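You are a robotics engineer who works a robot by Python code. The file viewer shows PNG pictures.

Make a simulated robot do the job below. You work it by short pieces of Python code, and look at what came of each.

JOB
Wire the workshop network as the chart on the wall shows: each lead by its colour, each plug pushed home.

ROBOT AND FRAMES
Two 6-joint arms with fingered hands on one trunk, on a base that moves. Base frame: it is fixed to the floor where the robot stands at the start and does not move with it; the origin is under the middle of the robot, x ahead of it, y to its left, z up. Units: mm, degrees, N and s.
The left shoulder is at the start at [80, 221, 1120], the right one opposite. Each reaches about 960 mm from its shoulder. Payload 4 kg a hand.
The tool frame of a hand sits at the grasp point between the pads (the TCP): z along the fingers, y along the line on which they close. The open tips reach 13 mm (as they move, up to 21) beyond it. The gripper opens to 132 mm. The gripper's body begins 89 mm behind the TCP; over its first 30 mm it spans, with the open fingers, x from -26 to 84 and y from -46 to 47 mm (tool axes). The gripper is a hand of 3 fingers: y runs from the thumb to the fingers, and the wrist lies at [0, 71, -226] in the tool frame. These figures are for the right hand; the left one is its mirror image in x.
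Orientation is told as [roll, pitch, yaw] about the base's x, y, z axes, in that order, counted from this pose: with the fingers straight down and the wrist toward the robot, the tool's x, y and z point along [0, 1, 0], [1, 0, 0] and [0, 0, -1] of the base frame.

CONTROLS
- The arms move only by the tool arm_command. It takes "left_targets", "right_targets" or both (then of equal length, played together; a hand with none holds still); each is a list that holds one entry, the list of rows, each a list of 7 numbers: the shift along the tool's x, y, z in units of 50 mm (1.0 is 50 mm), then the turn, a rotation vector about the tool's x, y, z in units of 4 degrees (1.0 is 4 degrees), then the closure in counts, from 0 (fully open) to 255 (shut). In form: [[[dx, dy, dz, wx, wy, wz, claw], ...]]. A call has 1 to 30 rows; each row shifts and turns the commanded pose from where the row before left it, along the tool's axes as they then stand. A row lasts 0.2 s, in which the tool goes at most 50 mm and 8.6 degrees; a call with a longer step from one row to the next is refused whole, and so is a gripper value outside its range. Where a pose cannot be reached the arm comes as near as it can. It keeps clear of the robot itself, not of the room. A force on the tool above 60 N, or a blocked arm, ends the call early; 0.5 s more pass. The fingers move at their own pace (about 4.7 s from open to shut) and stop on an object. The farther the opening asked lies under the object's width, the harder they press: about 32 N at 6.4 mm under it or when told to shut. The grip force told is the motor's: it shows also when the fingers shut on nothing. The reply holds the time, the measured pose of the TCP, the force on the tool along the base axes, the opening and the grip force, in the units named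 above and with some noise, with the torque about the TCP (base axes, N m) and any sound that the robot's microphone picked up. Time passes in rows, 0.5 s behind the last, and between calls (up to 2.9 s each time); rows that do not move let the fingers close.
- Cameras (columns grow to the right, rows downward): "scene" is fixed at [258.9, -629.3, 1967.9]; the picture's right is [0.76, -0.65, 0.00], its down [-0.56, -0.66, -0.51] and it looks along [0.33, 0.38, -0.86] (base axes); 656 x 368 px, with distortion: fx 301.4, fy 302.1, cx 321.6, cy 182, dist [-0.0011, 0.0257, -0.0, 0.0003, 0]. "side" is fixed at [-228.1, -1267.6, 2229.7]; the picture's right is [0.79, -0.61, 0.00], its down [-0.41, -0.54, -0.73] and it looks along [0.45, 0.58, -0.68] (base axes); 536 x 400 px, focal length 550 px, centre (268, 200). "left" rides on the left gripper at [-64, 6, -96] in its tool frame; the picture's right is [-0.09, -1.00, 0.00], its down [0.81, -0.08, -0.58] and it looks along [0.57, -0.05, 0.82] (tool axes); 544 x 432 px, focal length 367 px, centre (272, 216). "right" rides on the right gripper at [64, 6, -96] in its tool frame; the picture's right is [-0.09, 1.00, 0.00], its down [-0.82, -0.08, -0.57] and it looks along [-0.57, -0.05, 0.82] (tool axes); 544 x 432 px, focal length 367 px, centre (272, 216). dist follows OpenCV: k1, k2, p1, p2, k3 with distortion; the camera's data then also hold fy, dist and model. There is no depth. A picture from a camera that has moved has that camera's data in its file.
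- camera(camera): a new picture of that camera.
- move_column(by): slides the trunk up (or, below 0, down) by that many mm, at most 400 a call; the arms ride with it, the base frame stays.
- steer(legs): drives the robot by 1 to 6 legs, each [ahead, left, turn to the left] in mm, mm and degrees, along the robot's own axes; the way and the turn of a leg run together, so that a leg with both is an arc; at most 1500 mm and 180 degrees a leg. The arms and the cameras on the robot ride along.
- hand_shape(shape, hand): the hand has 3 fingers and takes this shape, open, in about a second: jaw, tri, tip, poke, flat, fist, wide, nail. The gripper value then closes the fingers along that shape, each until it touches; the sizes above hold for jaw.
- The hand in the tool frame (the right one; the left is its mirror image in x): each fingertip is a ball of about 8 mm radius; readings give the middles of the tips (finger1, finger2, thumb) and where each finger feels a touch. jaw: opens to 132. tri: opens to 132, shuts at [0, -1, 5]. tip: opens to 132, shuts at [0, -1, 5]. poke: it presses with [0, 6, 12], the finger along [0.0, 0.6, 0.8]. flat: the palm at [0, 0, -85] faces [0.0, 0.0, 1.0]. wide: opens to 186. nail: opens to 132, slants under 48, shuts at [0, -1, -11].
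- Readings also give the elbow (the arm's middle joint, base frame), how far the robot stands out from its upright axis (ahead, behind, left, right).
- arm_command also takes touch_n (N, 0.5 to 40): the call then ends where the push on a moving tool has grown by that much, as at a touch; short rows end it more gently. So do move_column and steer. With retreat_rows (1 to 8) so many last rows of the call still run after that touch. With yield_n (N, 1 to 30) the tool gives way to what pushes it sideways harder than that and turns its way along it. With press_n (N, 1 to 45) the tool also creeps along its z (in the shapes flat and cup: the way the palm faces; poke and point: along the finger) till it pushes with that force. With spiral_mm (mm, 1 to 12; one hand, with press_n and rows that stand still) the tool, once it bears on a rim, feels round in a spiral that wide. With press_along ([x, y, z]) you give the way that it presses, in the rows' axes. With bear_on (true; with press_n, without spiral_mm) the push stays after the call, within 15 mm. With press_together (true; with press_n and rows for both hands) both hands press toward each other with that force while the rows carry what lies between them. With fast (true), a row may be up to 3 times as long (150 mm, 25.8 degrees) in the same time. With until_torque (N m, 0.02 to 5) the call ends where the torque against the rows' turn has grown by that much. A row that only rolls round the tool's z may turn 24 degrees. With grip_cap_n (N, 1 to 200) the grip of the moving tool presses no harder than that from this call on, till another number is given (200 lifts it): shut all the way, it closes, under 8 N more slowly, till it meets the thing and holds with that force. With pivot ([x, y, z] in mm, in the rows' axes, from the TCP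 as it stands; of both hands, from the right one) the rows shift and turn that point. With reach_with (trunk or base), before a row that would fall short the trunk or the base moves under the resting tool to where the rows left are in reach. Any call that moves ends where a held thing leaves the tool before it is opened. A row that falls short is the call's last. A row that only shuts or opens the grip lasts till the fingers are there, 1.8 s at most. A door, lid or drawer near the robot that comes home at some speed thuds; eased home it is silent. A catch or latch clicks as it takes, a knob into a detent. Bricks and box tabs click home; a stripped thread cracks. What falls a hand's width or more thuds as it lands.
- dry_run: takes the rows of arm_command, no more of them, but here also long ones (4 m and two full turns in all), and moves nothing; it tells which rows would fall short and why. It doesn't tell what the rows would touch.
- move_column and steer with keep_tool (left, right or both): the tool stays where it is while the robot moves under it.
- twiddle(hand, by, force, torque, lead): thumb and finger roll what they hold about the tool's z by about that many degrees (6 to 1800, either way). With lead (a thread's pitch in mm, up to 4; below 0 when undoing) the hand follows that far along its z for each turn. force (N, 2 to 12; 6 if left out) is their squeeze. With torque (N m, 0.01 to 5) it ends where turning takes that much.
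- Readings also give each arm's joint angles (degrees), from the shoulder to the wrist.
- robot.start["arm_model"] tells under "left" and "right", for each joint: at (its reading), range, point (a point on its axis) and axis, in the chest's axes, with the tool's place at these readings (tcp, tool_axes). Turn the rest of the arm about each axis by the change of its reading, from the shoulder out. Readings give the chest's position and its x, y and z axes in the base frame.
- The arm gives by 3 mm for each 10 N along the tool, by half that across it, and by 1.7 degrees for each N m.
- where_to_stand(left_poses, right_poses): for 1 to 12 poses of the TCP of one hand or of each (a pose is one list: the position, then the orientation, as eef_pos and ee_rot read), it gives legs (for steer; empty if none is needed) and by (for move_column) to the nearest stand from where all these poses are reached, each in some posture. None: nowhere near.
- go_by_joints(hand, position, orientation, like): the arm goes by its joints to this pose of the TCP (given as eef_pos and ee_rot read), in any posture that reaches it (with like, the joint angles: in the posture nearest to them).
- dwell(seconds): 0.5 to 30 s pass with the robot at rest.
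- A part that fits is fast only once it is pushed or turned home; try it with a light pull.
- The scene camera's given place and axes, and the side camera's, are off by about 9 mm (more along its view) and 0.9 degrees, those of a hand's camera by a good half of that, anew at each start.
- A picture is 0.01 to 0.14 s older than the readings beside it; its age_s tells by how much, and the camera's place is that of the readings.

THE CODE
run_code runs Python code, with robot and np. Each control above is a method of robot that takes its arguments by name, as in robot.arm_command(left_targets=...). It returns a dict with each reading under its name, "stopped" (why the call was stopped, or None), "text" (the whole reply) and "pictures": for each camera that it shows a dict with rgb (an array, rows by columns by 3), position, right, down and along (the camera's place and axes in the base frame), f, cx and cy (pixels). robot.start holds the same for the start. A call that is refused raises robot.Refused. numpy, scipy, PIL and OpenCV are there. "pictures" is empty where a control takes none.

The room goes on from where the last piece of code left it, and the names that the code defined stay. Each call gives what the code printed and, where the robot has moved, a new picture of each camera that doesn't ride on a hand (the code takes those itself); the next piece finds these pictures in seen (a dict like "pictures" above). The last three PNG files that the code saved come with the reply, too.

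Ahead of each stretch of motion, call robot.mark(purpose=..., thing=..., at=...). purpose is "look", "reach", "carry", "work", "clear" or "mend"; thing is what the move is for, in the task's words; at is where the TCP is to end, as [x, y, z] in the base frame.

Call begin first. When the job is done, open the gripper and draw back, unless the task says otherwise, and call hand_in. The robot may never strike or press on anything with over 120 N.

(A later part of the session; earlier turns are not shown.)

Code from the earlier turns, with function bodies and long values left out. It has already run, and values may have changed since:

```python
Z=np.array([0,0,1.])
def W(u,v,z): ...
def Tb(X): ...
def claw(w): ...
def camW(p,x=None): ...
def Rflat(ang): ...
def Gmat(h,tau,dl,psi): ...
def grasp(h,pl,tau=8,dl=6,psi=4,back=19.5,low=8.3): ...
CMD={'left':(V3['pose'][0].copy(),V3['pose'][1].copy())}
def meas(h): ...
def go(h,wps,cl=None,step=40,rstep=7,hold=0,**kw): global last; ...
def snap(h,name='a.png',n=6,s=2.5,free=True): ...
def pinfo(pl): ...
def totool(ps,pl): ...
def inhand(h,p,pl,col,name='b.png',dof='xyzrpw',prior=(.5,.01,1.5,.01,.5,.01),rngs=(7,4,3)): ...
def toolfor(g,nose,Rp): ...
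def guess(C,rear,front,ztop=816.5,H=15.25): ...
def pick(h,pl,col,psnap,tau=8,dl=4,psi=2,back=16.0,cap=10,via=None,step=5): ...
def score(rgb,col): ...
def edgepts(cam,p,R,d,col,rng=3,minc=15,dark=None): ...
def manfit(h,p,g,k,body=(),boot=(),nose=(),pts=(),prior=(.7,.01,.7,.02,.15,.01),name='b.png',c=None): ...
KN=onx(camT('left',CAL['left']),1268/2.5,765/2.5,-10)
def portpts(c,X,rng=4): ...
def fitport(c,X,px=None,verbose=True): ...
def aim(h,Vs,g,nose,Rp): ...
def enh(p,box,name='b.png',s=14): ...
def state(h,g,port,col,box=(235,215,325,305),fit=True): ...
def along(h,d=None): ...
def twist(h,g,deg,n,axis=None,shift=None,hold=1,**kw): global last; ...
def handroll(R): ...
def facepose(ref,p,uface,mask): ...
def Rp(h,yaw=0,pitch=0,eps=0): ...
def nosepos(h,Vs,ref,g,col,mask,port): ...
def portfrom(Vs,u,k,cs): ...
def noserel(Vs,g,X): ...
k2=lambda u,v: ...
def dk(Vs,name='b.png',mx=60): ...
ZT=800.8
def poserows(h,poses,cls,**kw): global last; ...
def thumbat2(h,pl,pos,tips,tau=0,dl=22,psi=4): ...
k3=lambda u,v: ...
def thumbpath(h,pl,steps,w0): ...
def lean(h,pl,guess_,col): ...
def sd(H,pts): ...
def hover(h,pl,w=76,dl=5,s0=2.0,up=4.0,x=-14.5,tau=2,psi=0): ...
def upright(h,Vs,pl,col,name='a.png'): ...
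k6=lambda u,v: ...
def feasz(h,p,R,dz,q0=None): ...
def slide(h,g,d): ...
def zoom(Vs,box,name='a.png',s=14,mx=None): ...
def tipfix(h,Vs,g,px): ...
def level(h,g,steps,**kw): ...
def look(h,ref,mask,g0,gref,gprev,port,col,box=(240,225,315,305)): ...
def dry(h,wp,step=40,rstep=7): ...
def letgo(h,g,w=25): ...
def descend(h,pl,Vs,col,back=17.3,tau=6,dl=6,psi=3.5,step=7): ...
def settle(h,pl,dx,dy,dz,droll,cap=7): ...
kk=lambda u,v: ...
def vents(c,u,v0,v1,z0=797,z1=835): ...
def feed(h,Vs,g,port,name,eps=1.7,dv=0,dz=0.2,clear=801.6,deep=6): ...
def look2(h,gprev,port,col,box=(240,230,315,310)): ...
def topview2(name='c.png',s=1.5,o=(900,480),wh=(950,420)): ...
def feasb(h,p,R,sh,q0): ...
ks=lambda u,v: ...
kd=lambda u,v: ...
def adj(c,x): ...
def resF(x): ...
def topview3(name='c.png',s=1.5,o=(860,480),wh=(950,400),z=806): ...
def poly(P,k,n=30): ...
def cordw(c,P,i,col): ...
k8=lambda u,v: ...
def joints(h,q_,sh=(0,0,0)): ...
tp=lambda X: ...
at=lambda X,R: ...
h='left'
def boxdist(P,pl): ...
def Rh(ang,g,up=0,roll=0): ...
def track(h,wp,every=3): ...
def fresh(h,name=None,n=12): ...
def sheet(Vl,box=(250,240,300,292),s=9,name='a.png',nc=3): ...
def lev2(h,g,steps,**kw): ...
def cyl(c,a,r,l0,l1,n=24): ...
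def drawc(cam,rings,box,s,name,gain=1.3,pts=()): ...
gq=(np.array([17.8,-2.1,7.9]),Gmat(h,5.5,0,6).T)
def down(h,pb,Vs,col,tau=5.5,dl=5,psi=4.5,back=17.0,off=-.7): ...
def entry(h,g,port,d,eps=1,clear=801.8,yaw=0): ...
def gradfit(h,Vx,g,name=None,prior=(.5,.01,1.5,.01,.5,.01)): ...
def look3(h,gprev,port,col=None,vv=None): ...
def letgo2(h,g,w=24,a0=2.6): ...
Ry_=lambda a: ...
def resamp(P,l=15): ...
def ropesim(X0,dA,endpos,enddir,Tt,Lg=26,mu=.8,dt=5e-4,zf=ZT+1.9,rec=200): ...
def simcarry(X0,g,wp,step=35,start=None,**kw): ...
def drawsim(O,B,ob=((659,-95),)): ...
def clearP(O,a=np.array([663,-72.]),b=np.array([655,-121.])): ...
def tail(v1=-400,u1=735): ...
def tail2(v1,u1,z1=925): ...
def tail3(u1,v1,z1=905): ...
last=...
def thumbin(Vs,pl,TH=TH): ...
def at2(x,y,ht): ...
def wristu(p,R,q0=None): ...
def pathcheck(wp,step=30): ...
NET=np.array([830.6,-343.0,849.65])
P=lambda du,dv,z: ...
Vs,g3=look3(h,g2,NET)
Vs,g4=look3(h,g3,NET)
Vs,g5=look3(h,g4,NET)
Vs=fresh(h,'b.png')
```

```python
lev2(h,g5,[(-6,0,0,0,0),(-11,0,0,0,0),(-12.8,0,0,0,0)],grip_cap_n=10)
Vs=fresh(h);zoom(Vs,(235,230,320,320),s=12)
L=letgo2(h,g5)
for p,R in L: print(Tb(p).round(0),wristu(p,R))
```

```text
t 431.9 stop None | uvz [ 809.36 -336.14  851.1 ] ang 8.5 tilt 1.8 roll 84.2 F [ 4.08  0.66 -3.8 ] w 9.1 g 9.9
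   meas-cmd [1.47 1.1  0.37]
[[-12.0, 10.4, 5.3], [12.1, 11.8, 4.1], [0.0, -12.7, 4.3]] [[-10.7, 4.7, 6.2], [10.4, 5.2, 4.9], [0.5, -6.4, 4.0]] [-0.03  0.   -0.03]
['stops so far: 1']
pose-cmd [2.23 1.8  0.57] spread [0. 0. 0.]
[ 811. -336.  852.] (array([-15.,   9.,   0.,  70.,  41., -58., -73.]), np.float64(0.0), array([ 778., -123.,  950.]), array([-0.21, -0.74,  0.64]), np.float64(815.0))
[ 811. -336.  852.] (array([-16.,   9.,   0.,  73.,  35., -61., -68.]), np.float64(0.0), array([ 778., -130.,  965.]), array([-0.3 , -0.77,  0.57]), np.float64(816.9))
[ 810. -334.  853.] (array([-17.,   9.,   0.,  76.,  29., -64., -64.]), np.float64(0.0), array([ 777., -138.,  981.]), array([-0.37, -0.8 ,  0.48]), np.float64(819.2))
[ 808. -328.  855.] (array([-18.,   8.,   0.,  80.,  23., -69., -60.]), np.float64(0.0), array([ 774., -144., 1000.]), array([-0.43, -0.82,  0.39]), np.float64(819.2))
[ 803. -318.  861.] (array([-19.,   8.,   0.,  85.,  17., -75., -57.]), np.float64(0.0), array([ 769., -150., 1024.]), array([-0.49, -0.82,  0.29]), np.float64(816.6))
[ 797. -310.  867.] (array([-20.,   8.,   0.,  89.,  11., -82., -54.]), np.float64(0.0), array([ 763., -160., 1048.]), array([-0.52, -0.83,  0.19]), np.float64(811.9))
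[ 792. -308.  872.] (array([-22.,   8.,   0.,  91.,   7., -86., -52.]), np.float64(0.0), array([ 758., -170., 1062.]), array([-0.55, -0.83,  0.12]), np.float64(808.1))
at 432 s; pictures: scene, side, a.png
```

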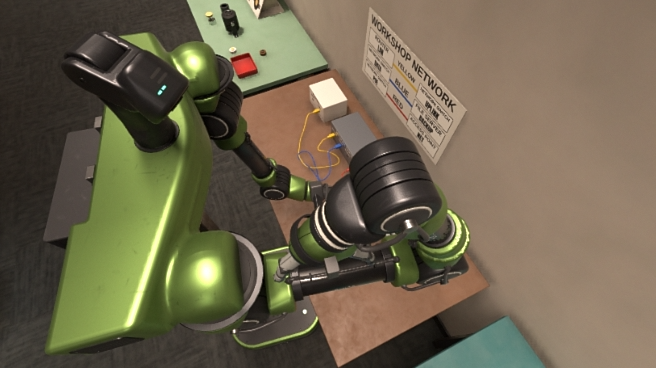

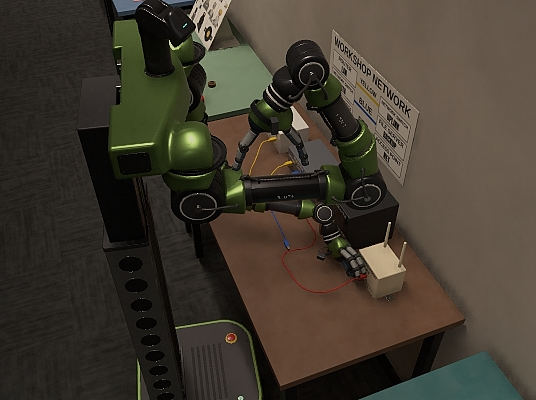

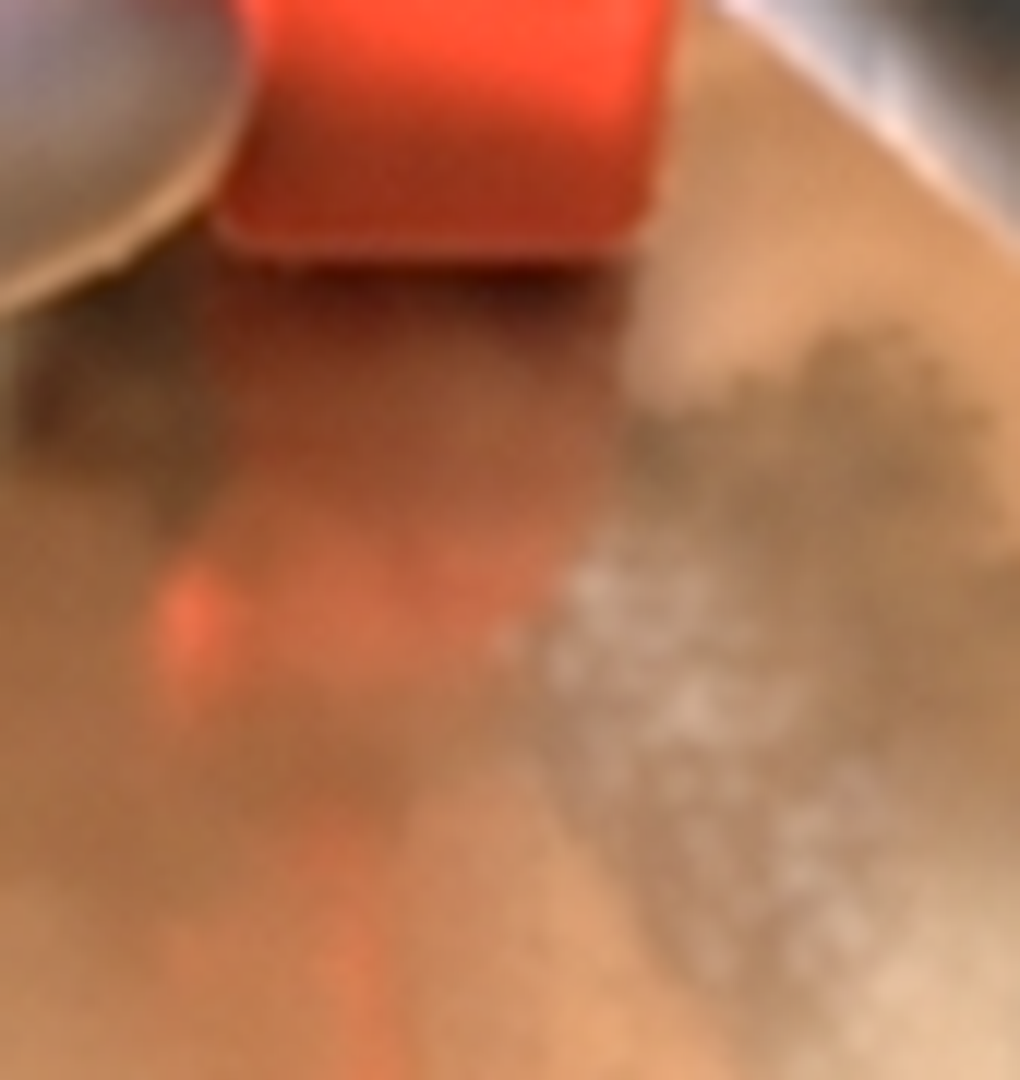

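```python
L=letgo2(h,g5,a0=1.5)
robot.mark(purpose='clear',thing='red plug in ACCESS POINT NET',at=L[-1][0].tolist())
poserows(h,L,claw(24));print(last.get(h+'_touch'),[l for l in last['text'].split('\n') if 'lean' in l or 'short' in l or 'heard' in l])
VN=snap(h,'a.png')
BK=np.array([830.6,-158.0,849.65]);gE=(np.array([18.5,-1.2,9.5]),Gmat(h,6.5,0,4.5).T)
for yaw in (0,2):
    for nose,pit,eps in (([-9,0,3],11,1.5),([1,0,-.5],14,.3),([4,0,0],7,3),([13,0,0],2,6)):
        p,R=toolfor(gE,BK+nose,Rp(h,yaw,pit,eps));r_=wristu(p,R,[10,0,0,90,50,-60,-75]);print(yaw,nose,'knuckle %.1f'%((p+R@KN)[2]-9.4),*r_)
print(Tb(joints(h,r_[0])[0]).round(0))
for n_ in ('VB2','VP23'): v_=globals()[n_];print(n_,Tb(v_['pose'][0]+v_['pose'][1]@np.array([0,71,-226.])))
```

```text
t 433.8 stop None | uvz [ 790.63 -307.3   874.  ] ang 6.4 tilt 5.8 roll 53.0 F [-0.15  0.16 -0.1 ] w 24.2 g 0.0
   meas-cmd [-0.39  1.02  2.01]
None []
0 [-9, 0, 3] knuckle 804.8 [ 12.   2.   0.  76.  49. -83. -90.] 0.0 [774.  72. 938.] [ 0.17 -0.65  0.74] 809.8
0 [1, 0, -0.5] knuckle 802.5 [ 12.   5.   0.  72.  50. -84. -89.] 0.0 [787.  74. 932.] [ 0.19 -0.64  0.75] 823.5
0 [4, 0, 0] knuckle 800.3 [ 12.   4.   0.  75.  48. -80. -93.] 0.0 [781.  70. 937.] [ 0.16 -0.67  0.73] 817.4
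0 [13, 0, 0] knuckle 799.9 [ 11.   4.   0.  76.  45. -77. -96.] 0.0 [783.  65. 944.] [ 0.13 -0.71  0.7 ] 818.7
2 [-9, 0, 3] knuckle 804.8 [ 12.   1.   0.  78.  49. -82. -89.] 0.0 [766.  70. 938.] [ 0.16 -0.65  0.74] 801.5
2 [1, 0, -0.5] knuckle 802.5 [ 12.   4.   0.  74.  50. -83. -88.] 0.0 [779.  72. 932.] [ 0.17 -0.64  0.75] 815.2
2 [4, 0, 0] knuckle 800.3 [ 11.   2.   0.  76.  48. -78. -92.] 0.0 [773.  68. 937.] [ 0.16 -0.67  0.73] 809.5
2 [13, 0, 0] knuckle 799.9 [ 11.   2.   0.  77.  45. -75. -94.] 0.0 [776.  63. 944.] [ 0.14 -0.71  0.69] 811.2
[[ 392.   61. 1518.]
 [ 392.   61. 1414.]
 [ 443.   62. 1041.]
 [ 543.   63.  982.]
 [ 771.   65.  938.]
 [ 780.   17.  888.]]
VB2 [786.46 422.01 948.16]
VP23 [780.8  285.01 952.92]
at 434 s; pictures: scene, side, a.png
```

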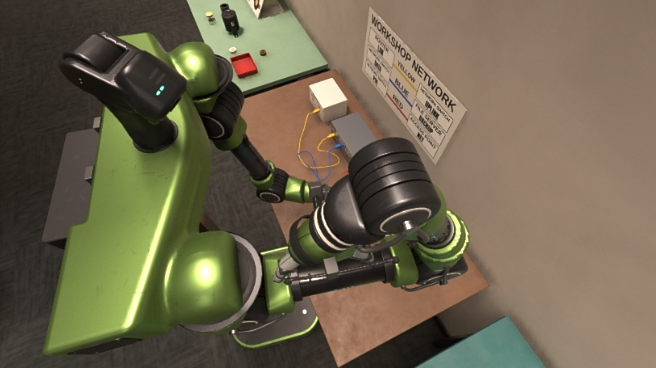

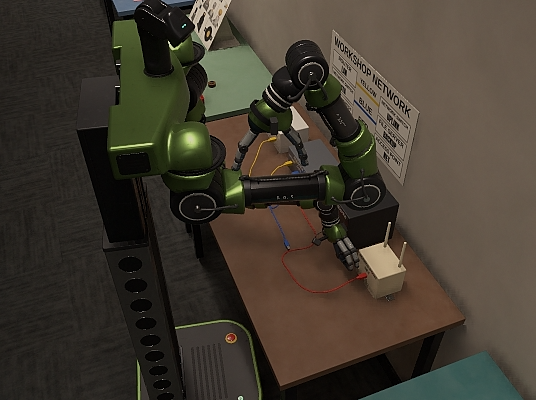

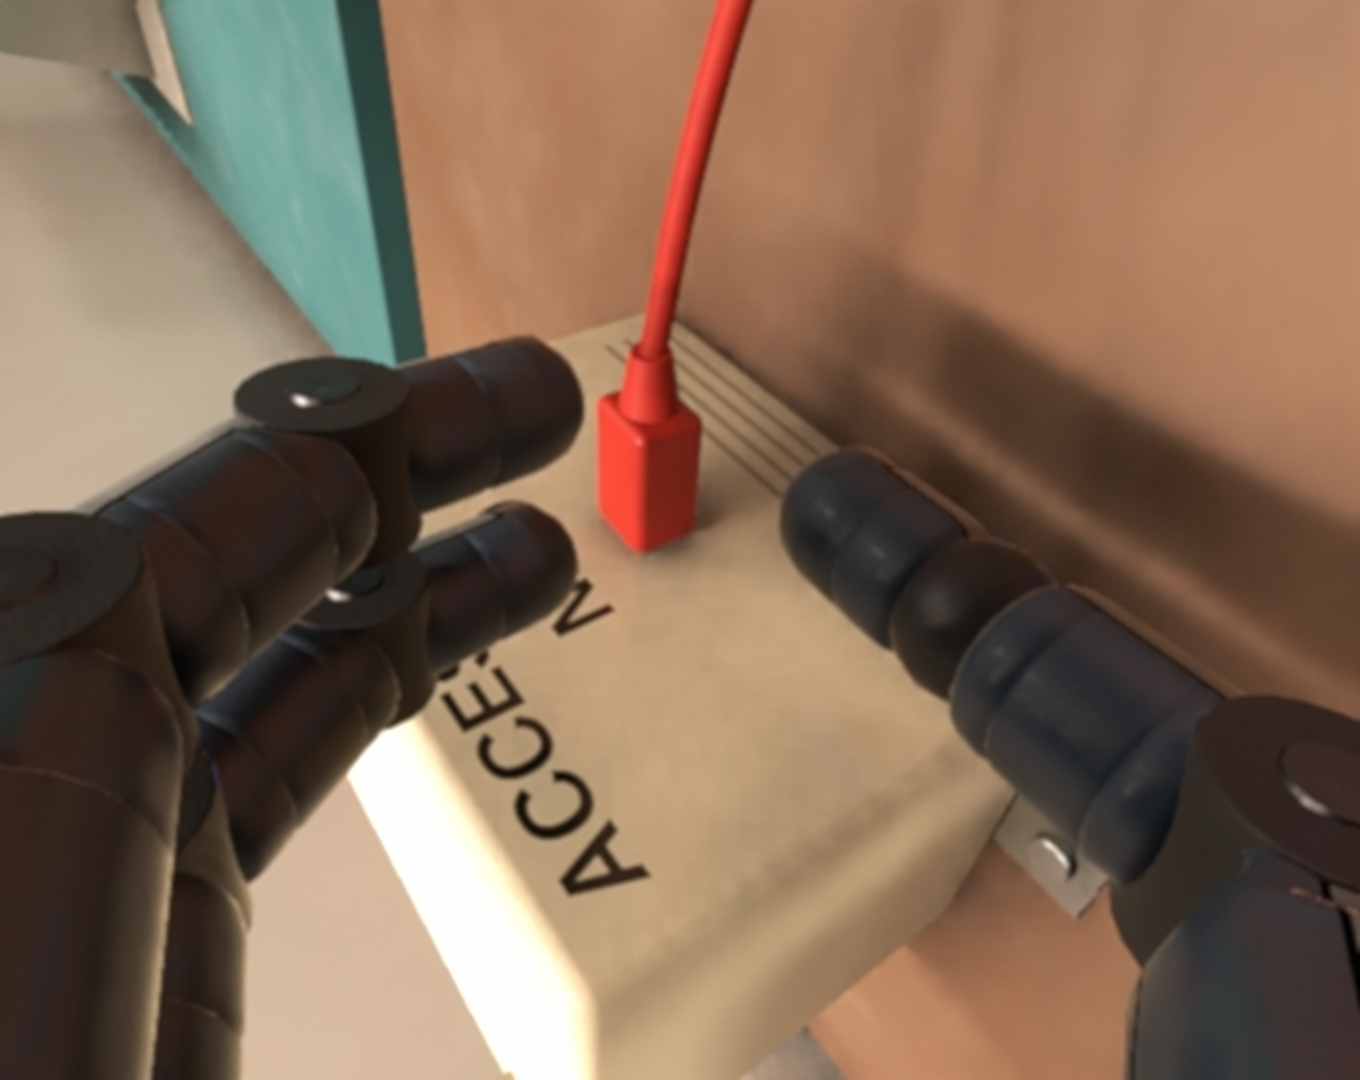

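```python
plB=(W(657,-108,ZT+7.6),Rflat(-99));gp,gR,tt=grasp(h,plB,5.5,5,4.5,17,9)
wp=[(W(735,-255,895),Rh(-12,gq,0,-28)),(W(672,-130,875),Rh(-80,gq,0,0)),(gp+26*Z,gR)]
if dry(h,wp):
    robot.mark(purpose='reach',thing='free blue plug',at=gp.tolist())
    go(h,wp,cl=claw(22));print([l for l in last['text'].split('\n') if 'lean' in l or 'short' in l or 'heard' in l],last[h+'_joint angles']);Vs=snap(h,'a.png');topview3()
```

```text
18 every row is in reach
t 437.9 stop None | uvz [655.32 -90.21 846.3 ] ang -103.0 tilt 5.4 roll -4.8 F [-0.59 -0.48 -0.3 ] w 22.4 g 0.1
   meas-cmd [-3.39 -0.47  2.96] [0.12 0.18 0.57]
[] [-21.5, -26.1, 0.0, 123.3, -12.1, -53.5, -155.3]
at 438 s; pictures: scene, side, a.png, c.png
```

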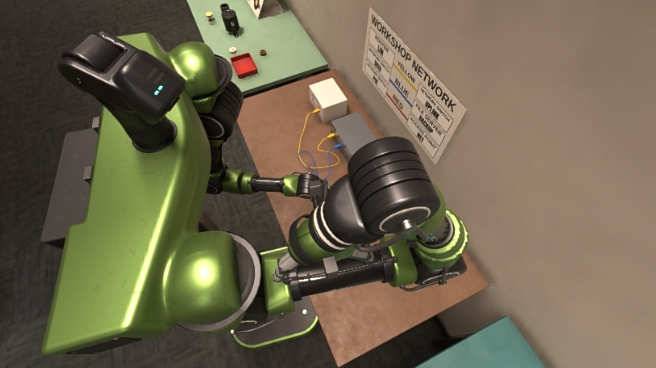

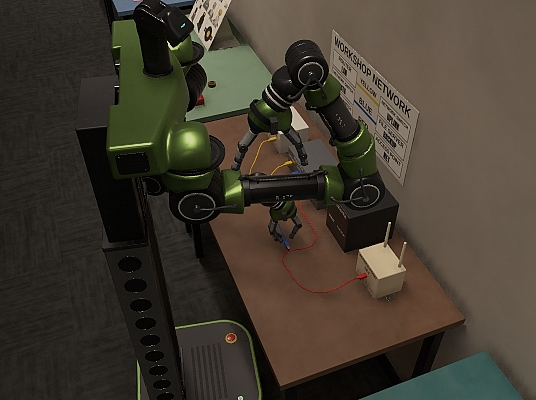

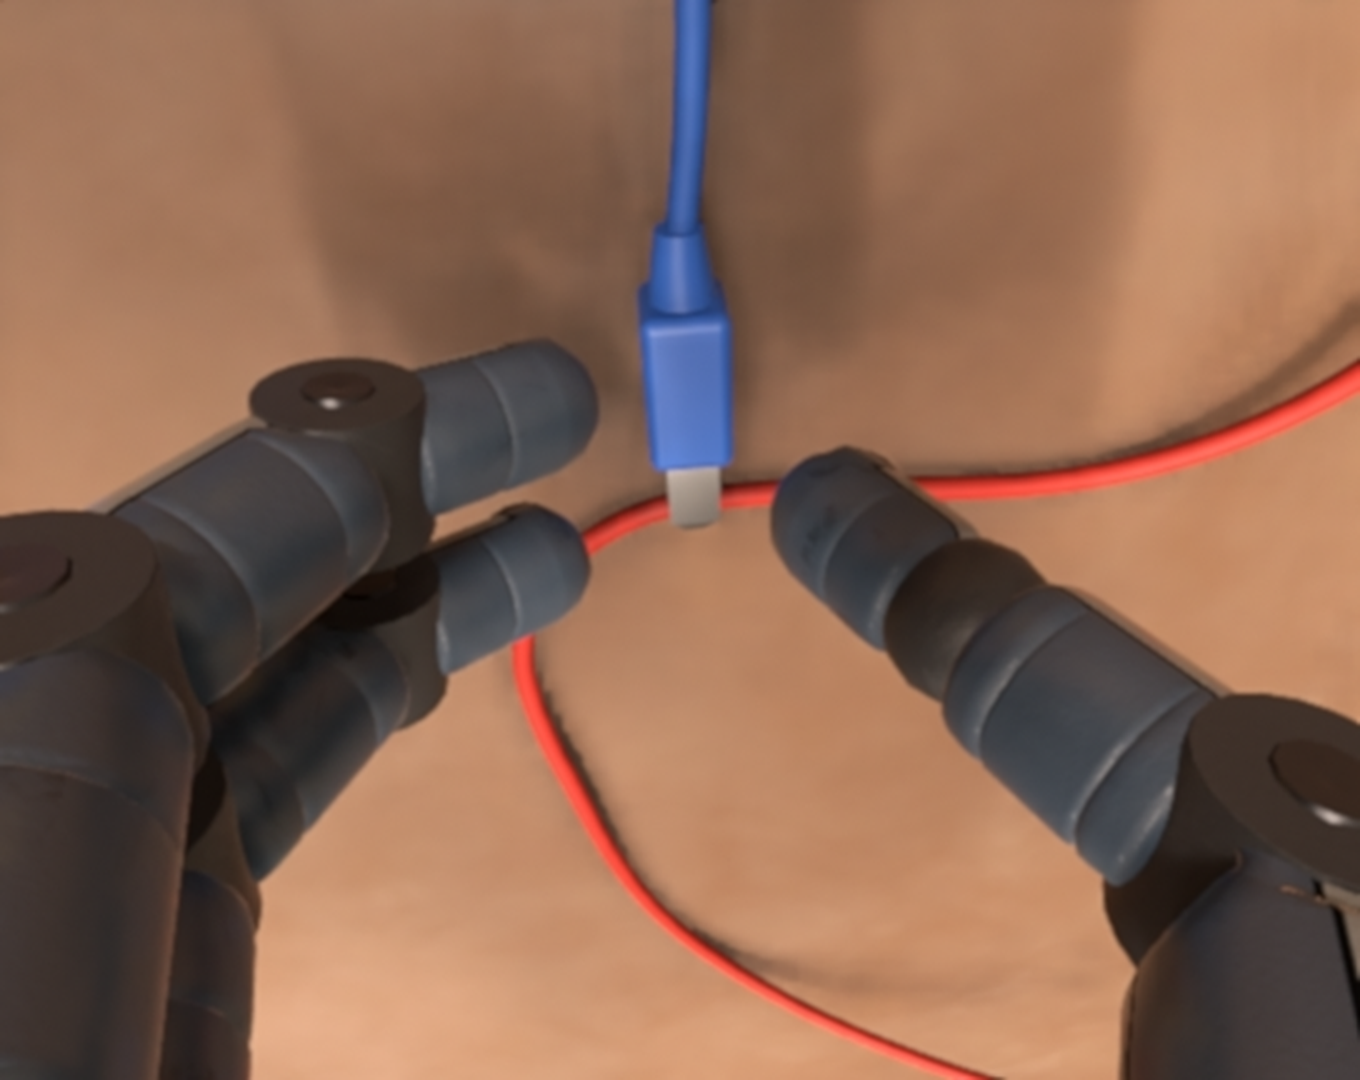

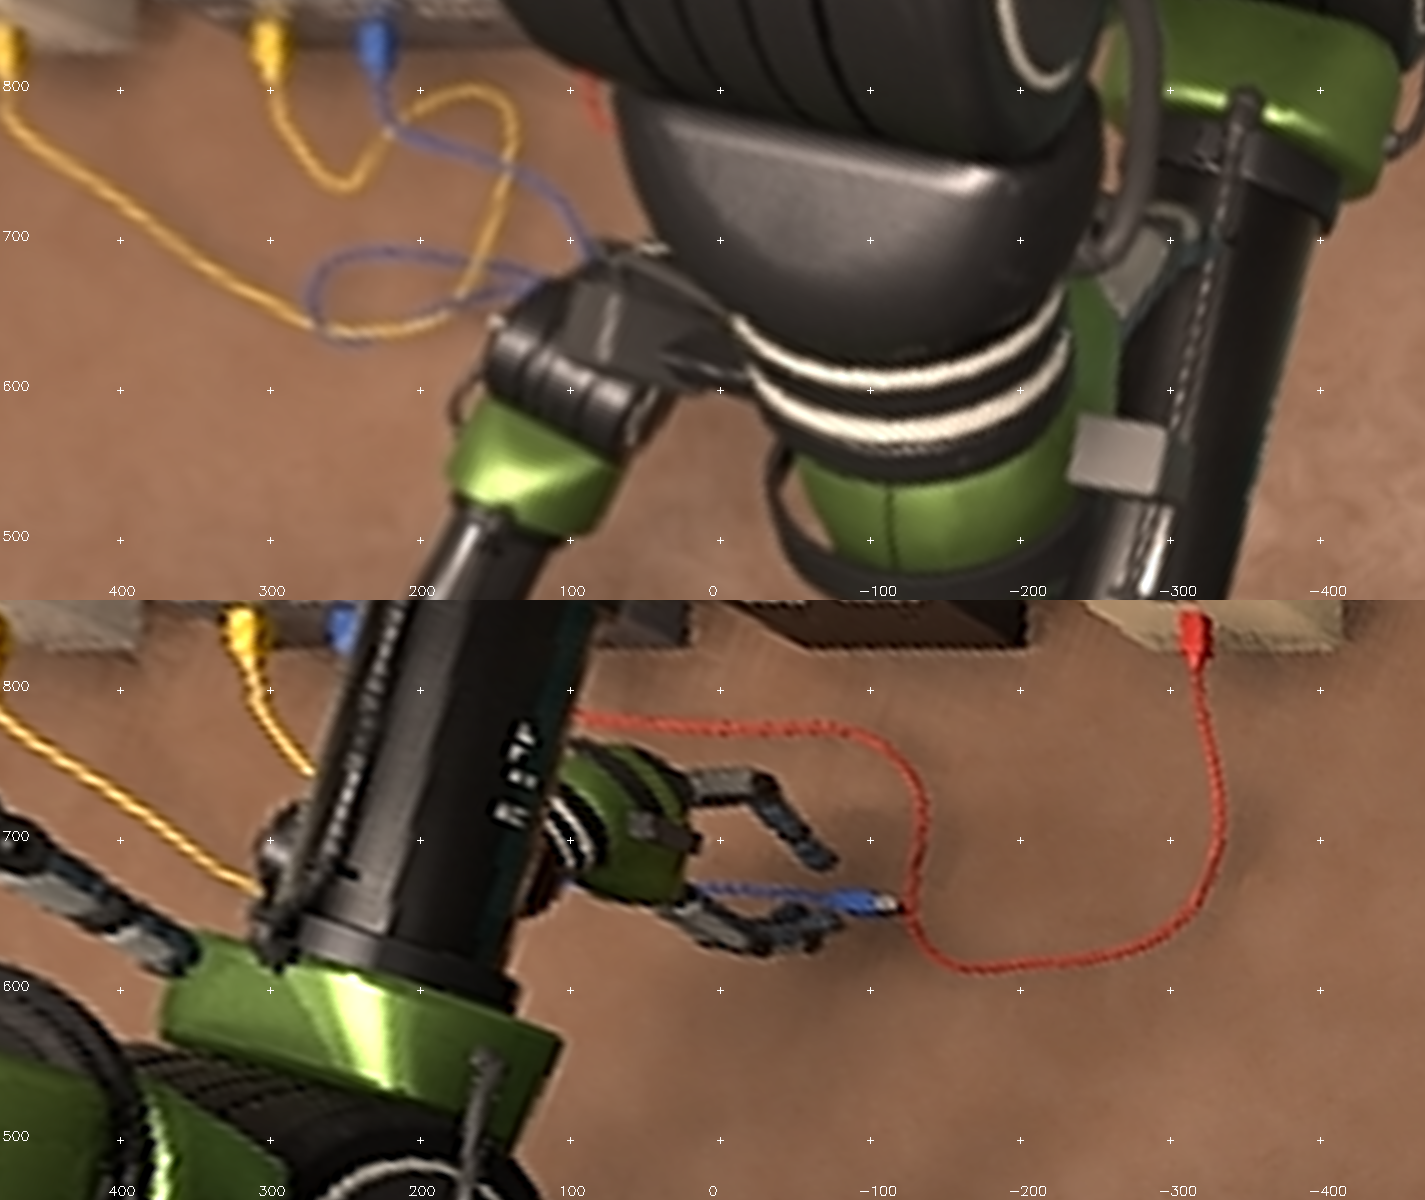

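```python
col='blue';Vs=fresh(h);Vs['pose']=((Vs['pose'][0]+meas(h)[0])/2,Vs['pose'][1]);CMD[h]=(Vs['pose'][0],meas(h)[1]);C=camW(Vs)
pa,pb=upright(h,Vs,guess(C,(686,328),(692,465)),col,None or 'c.png')
if abs(pa[0][2]-pb[0][2])<3:
    Va,pa2,pa3=down(h,pb,Vs,col,dl=4.5,back=17.8,off=-.3)
```

```text
pose-cmd [-2.59 -0.42  2.64] spread [0. 0. 0.]
guess len 23.0 ang -95.1
fit xyzw [ 0.53 -0.08  0.52 -0.36] res 0.21 [157]
plug front [ 659.01 -104.89  808.35] ang -94.7 pitch 0.0 roll 0.0
[[-28.8, 18.9, -29.6], [-4.6, 23.9, -32.1], [-11.1, -16.2, -35.0]]
fit xyw [-0.03  0.    0.  ] res 0.20 [157]
plug front [ 659.01 -104.86  808.4 ] ang -94.7 pitch 0.0 roll 0.0
[[-28.8, 18.9, -29.5], [-4.6, 23.9, -32.0], [-11.1, -16.2, -34.9]]
crop 233 64 7
t 440.8 stop stopped in row 11 (left hand): the force on the tool changed by as much as was asked; the commanded pose now lies on the row's line, as far along as the tool got | uvz [660.53 -86.62 817.3 ] ang -99.8 tilt 5.5 roll -4.5 F [-0.08 -0.44  1.  ] w 21.9 g 0.0
   meas-cmd [ 0.32 -0.81  4.11]
[[-16.2, 16.8, 14.1], None, None]
fit xyzw [-0.1   0.01 -0.93  0.24] res 0.20 [173]
plug front [ 658.95 -104.75  809.33] ang -94.9 pitch 0.0 roll 0.0
[[-30.9  16.9  -0.4]
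 [ -7.4  19.3  -2.6]
 [-16.2 -20.4  -5.3]]
fit xyw [ 0.73 -0.04  0.22] res 0.39 [172]
plug front [ 658.93 -105.59  808.4 ] ang -94.9 pitch 0.0 roll 0.0
[[-31.7  17.   -1.4]
 [ -8.2  19.4  -3.5]
 [-17.  -20.3  -6.2]]
crop 197 89 5
at 441 s; pictures: scene, side, c.png, a.png, b.png
```

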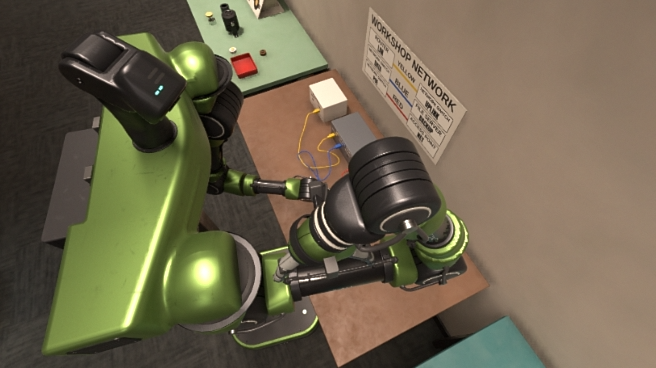

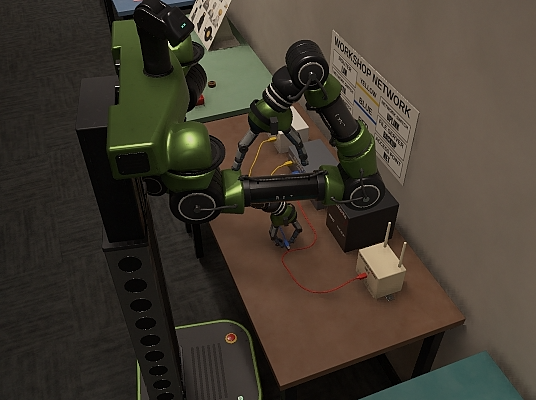

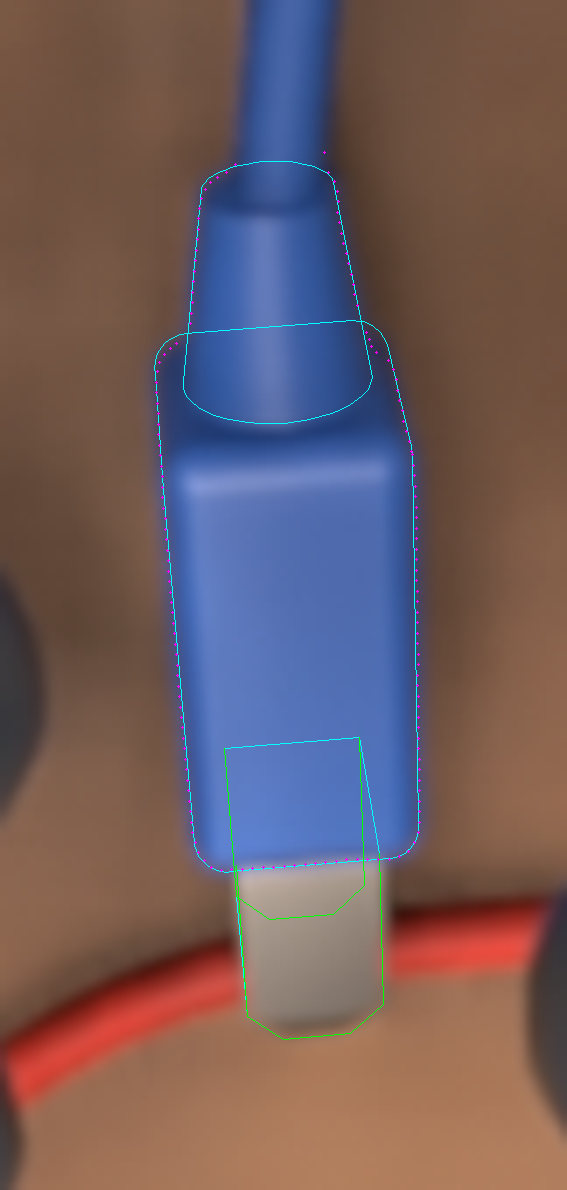

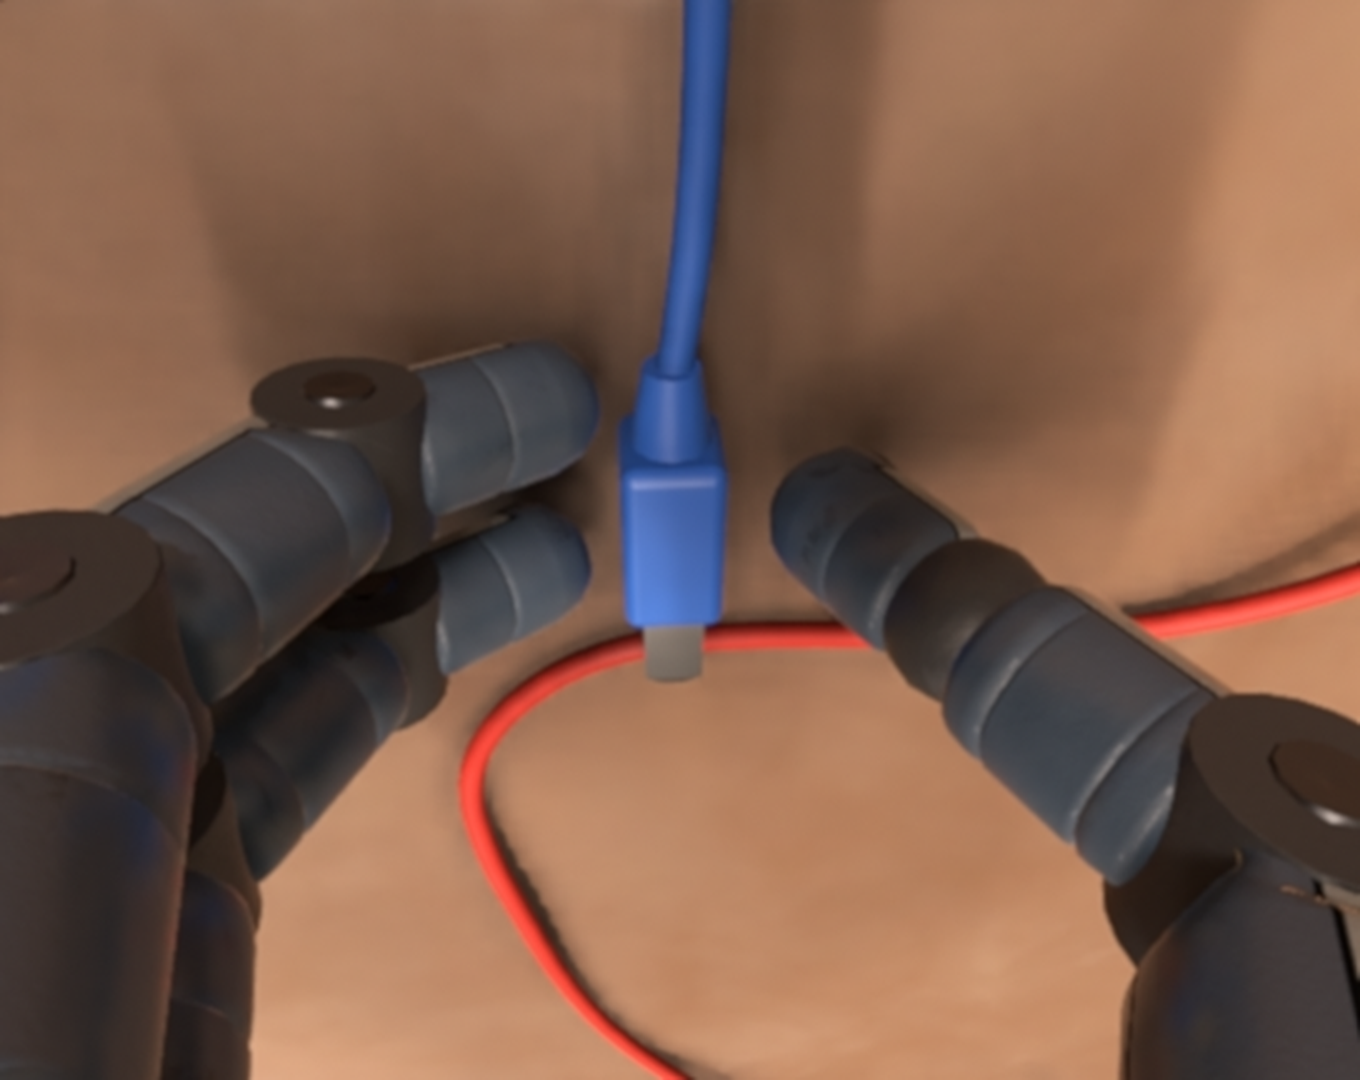

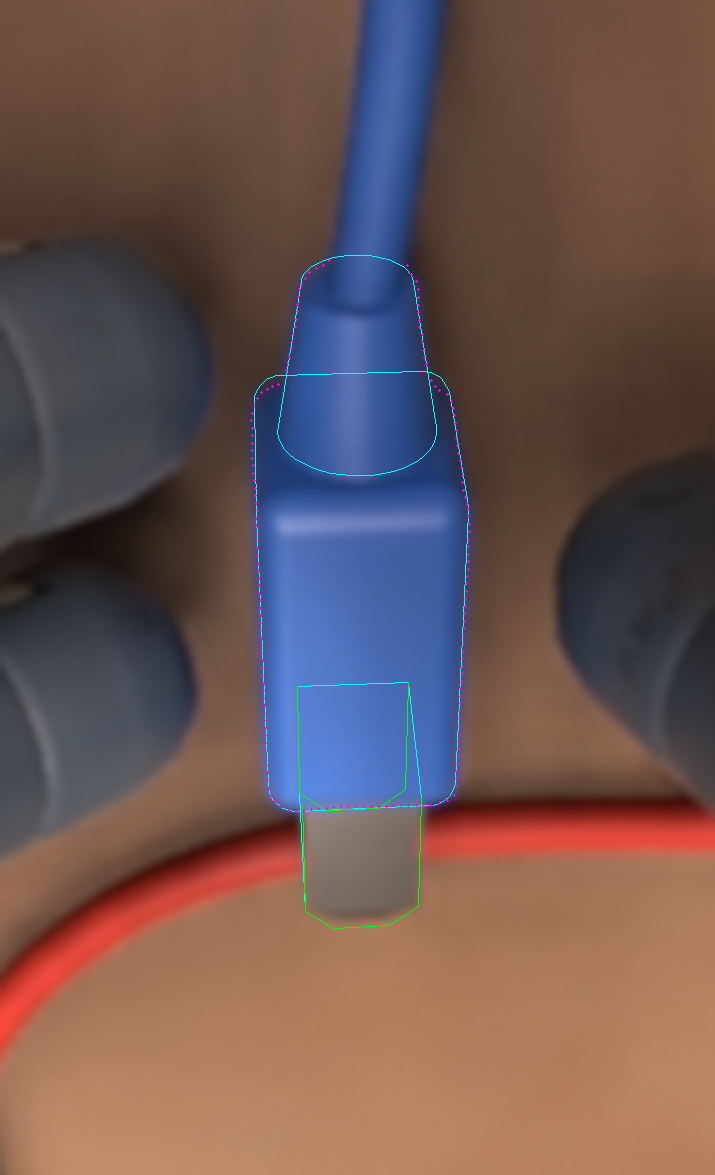

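```python
Va=settle(h,pa2,-1.5,-.2,0.3,0,cap=5)
gP2=inhand(h,Va,totool(Va['pose'],pa2),col)
g=(gP2[0]+[0,-.3,0],Gmat(h,6.5,0,5).T)
pit,pE,RE=entry(h,g,BK+[0,0,3],-12,eps=2,clear=806,yaw=2.5);print(pit)
p0,Ra=CMD[h]
wp=[(p0+W(1,-6,22),Rh(-93,g,2,0)),(W(695,-175,880),Rh(-55,g,6,-8)),(W(752,-165,880),Rh(-3,g,-2,-50)),(pE,RE)]
pathcheck(wp,35);dry(h,wp,35)
```

```text
t 442.6 stop None | uvz [661.47 -84.48 816.8 ] ang -99.9 tilt 5.6 roll -4.6 F [-0.76  0.09  0.  ] w 8.7 g 4.7
   meas-cmd [ 0.6  -0.12 -0.28]
[[-11.9, 10.7, 5.2], [11.5, 11.2, 6.2], [-0.7, -14.7, 3.5]] [[-10.8, 4.2, 6.1], [11.4, 5.5, 6.2], [1.4, -7.1, 4.5]]
fit xyzrpw [-0.13 -2.19 -0.15 -2.77 -0.05 -0.71] res 0.23 [91]
in hand: front [18.75 -2.13  9.22] psi,tau,delta [5.79 5.34 7.39] 
tips in plug frame [[-31.9, 10.1, 0.5], [-8.7, 12.8, -0.6], [-18.8, -13.7, -5.5]]
crop 228 123 7
10.75
[661. -85. 817.] kn 853 [ -20.  -25.    0.  118.  -14.  -50. -151.] 0.0 [ 577.  -49. 1036.] [-0.48 -0.84 -0.24] 624.7
[662. -88. 832.] kn 866 [ -18.  -24.    0.  120.   -9.  -55. -155.] 0.0 [ 591.  -47. 1054.] [-0.46 -0.87 -0.16] 637.4
[664. -98. 847.] kn 879 [ -19.  -22.    0.  122.  -10.  -60. -151.] 0.0 [ 597.  -55. 1070.] [-0.46 -0.87 -0.17] 643.3
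[ 668. -116.  859.] kn 890 [ -23.  -20.    0.  122.  -15.  -65. -141.] 0.0 [ 602.  -75. 1082.] [-0.49 -0.83 -0.25] 649.0
[ 675. -137.  868.] kn 898 [ -26.  -16.    0.  121.  -20.  -71. -130.] 0.0 [ 609. -101. 1093.] [-0.49 -0.81 -0.33] 656.0
[ 682. -157.  875.] kn 903 [ -29.  -13.    0.  119.  -24.  -78. -120.] 0.0 [ 617. -126. 1101.] [-0.5  -0.78 -0.39] 665.1
[ 690. -171.  879.] kn 906 [ -31.   -9.    0.  117.  -26.  -83. -112.] 0.0 [ 627. -145. 1106.] [-0.49 -0.76 -0.42] 674.5
[ 696. -175.  880.] kn 905 [ -31.   -8.    0.  116.  -27.  -86. -106.] 0.0 [ 635. -151. 1107.] [-0.49 -0.76 -0.43] 682.2
[ 703. -175.  880.] kn 903 [ -29.   -7.    0.  115.  -26.  -89. -101.] 0.0 [ 645. -149. 1108.] [-0.47 -0.78 -0.42] 691.3
[ 709. -174.  880.] kn 899 [-27.  -6.   0. 114. -24. -92. -96.] 0.0 [ 657. -144. 1109.] [-0.46 -0.8  -0.39] 703.3
[ 715. -173.  880.] kn 895 [-25.  -5.   0. 113. -21. -94. -91.] 0.0 [ 671. -135. 1110.] [-0.45 -0.82 -0.34] 717.0
[ 722. -172.  880.] kn 890 [-22.  -4.   0. 113. -17. -96. -87.] 0.0 [ 685. -122. 1109.] [-0.43 -0.86 -0.28] 730.5
[ 728. -171.  880.] kn 884 [-18.  -4.   0. 112. -12. -97. -83.] 0.0 [ 699. -106. 1106.] [-0.41 -0.89 -0.2 ] 743.0
[ 734. -169.  880.] kn 878 [-15.  -4.   0. 111.  -7. -97. -79.] 0.0 [ 711.  -89. 1101.] [-0.4  -0.91 -0.12] 754.3
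[ 741. -168.  880.] kn 872 [-11.  -3.   0. 109.  -1. -97. -77.] 0.0 [ 721.  -70. 1095.] [-0.36 -0.93 -0.02] 763.0
[ 747. -166.  880.] kn 866 [ -8.  -4.   0. 108.   4. -96. -75.] 0.0 [ 729.  -50. 1086.] [-0.33 -0.94  0.07] 769.8
[ 753. -165.  880.] kn 861 [ -5.  -4.   0. 106.  10. -94. -74.] 0.0 [ 735.  -32. 1075.] [-0.3  -0.94  0.17] 774.5
[ 760. -163.  879.] kn 853 [ -1.  -4.   0. 104.  16. -92. -75.] 0.0 [ 741.  -12. 1060.] [-0.24 -0.93  0.27] 778.7
[ 766. -161.  875.] kn 844 [  2.  -4.   0. 100.  22. -89. -76.] 0.0 [ 746.    9. 1040.] [-0.18 -0.91  0.37] 782.9
[ 772. -158.  871.] kn 832 [  5.  -3.   0.  96.  30. -86. -79.] 0.0 [ 751.   29. 1014.] [-0.11 -0.86  0.5 ] 786.2
[ 778. -156.  866.] kn 821 [  8.  -2.   0.  90.  38. -84. -82.] 0.0 [755.  48. 984.] [-0.02 -0.79  0.61] 787.8
[ 784. -154.  862.] kn 811 [ 10.  -1.   0.  83.  45. -82. -86.] 0.0 [758.  62. 956.] [ 0.09 -0.71  0.7 ] 792.7
[ 786. -152.  860.] kn 806 [ 11.   0.   0.  80.  48. -81. -88.] 0.0 [760.  69. 941.] [ 0.13 -0.67  0.73] 795.2
22 every row is in reach
at 443 s; pictures: scene, side, b.png
```

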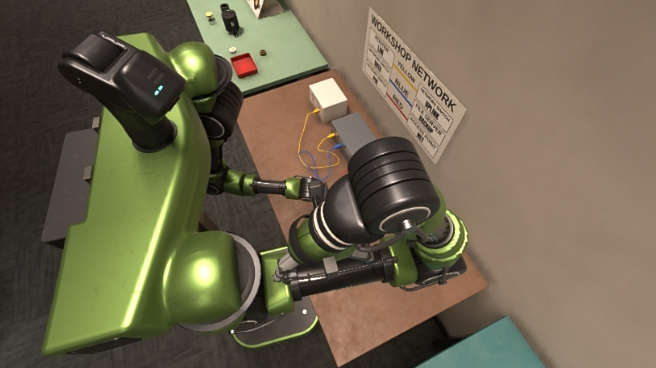

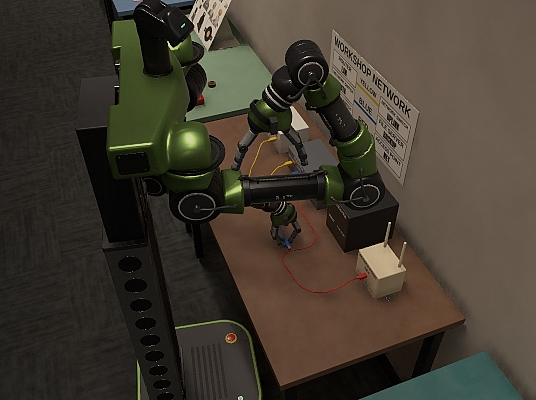

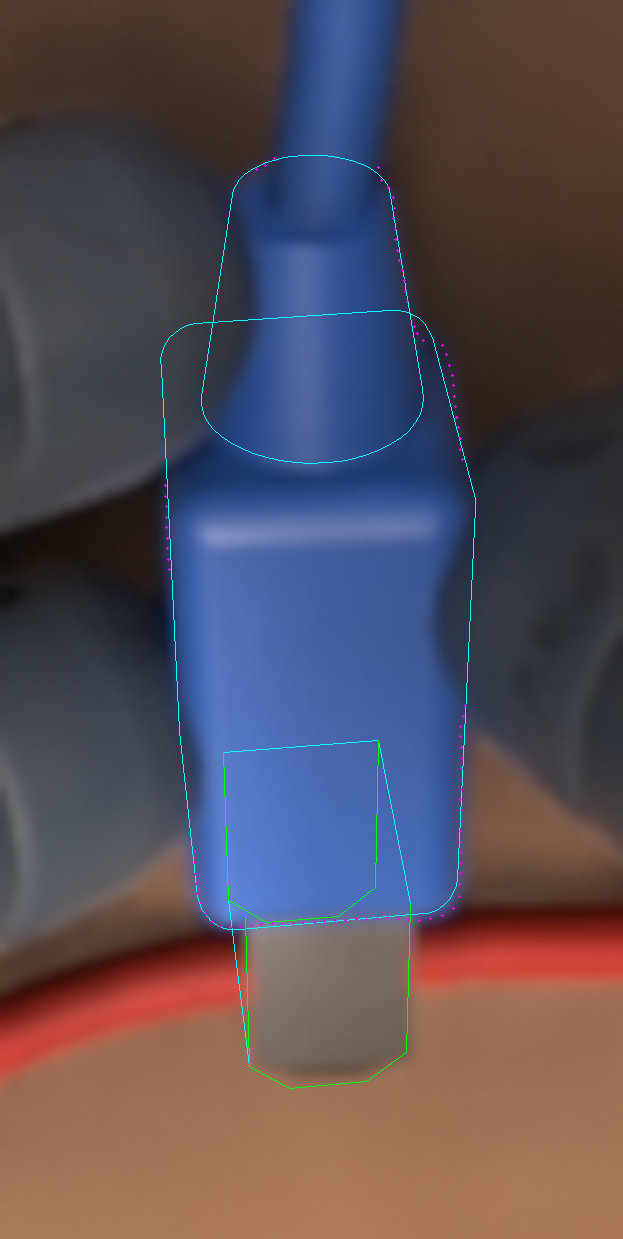

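```python
robot.mark(purpose='carry',thing='blue plug to FILE SERVER BACKUP',at=pE.tolist())
go(h,wp[:3],step=35);print([l for l in last['text'].split('\n') if 'lean' in l or 'short' in l or 'heard' in l])
Vs=fresh(h,'a.png');g=inhand(h,Vs,g,col,None);g=gradfit(h,Vs,g,'b.png');topview3()
```

```text
t 446.6 stop None | uvz [ 753.87 -165.53  880.1 ] ang -0.7 tilt 6.1 roll 50.1 F [ 0.1   0.03 -0.7 ] w 7.7 g 5.3
   meas-cmd [ 1.21  0.3  -0.1 ] [-0.16 -0.09  0.6 ]
[]
pose-cmd [ 0.55  1.03 -0.42] spread [0. 0. 0.]
fit xyzrpw [ 0.68 -0.37  0.66  2.14  2.11 -1.48] res 0.19 [77]
in hand: front [19.34 -3.18  9.46] psi,tau,delta [ 6.25  4.61 -2.34] 
tips in plug frame [[-32.8, 10.2, -2.3], [-9.6, 13.3, -3.2], [-19.0, -13.9, -3.9]]
grad: front [19.44 -3.17  9.69] psi,tau,delta [ 6.06  5.4  -2.15] res 0.09 70
plug front [ 772.74 -169.63  873.09] ang -0.5 pitch -2.0 roll 48.1
crop 230 124 7
at 451 s; pictures: scene, side, a.png, b.png, c.png
```

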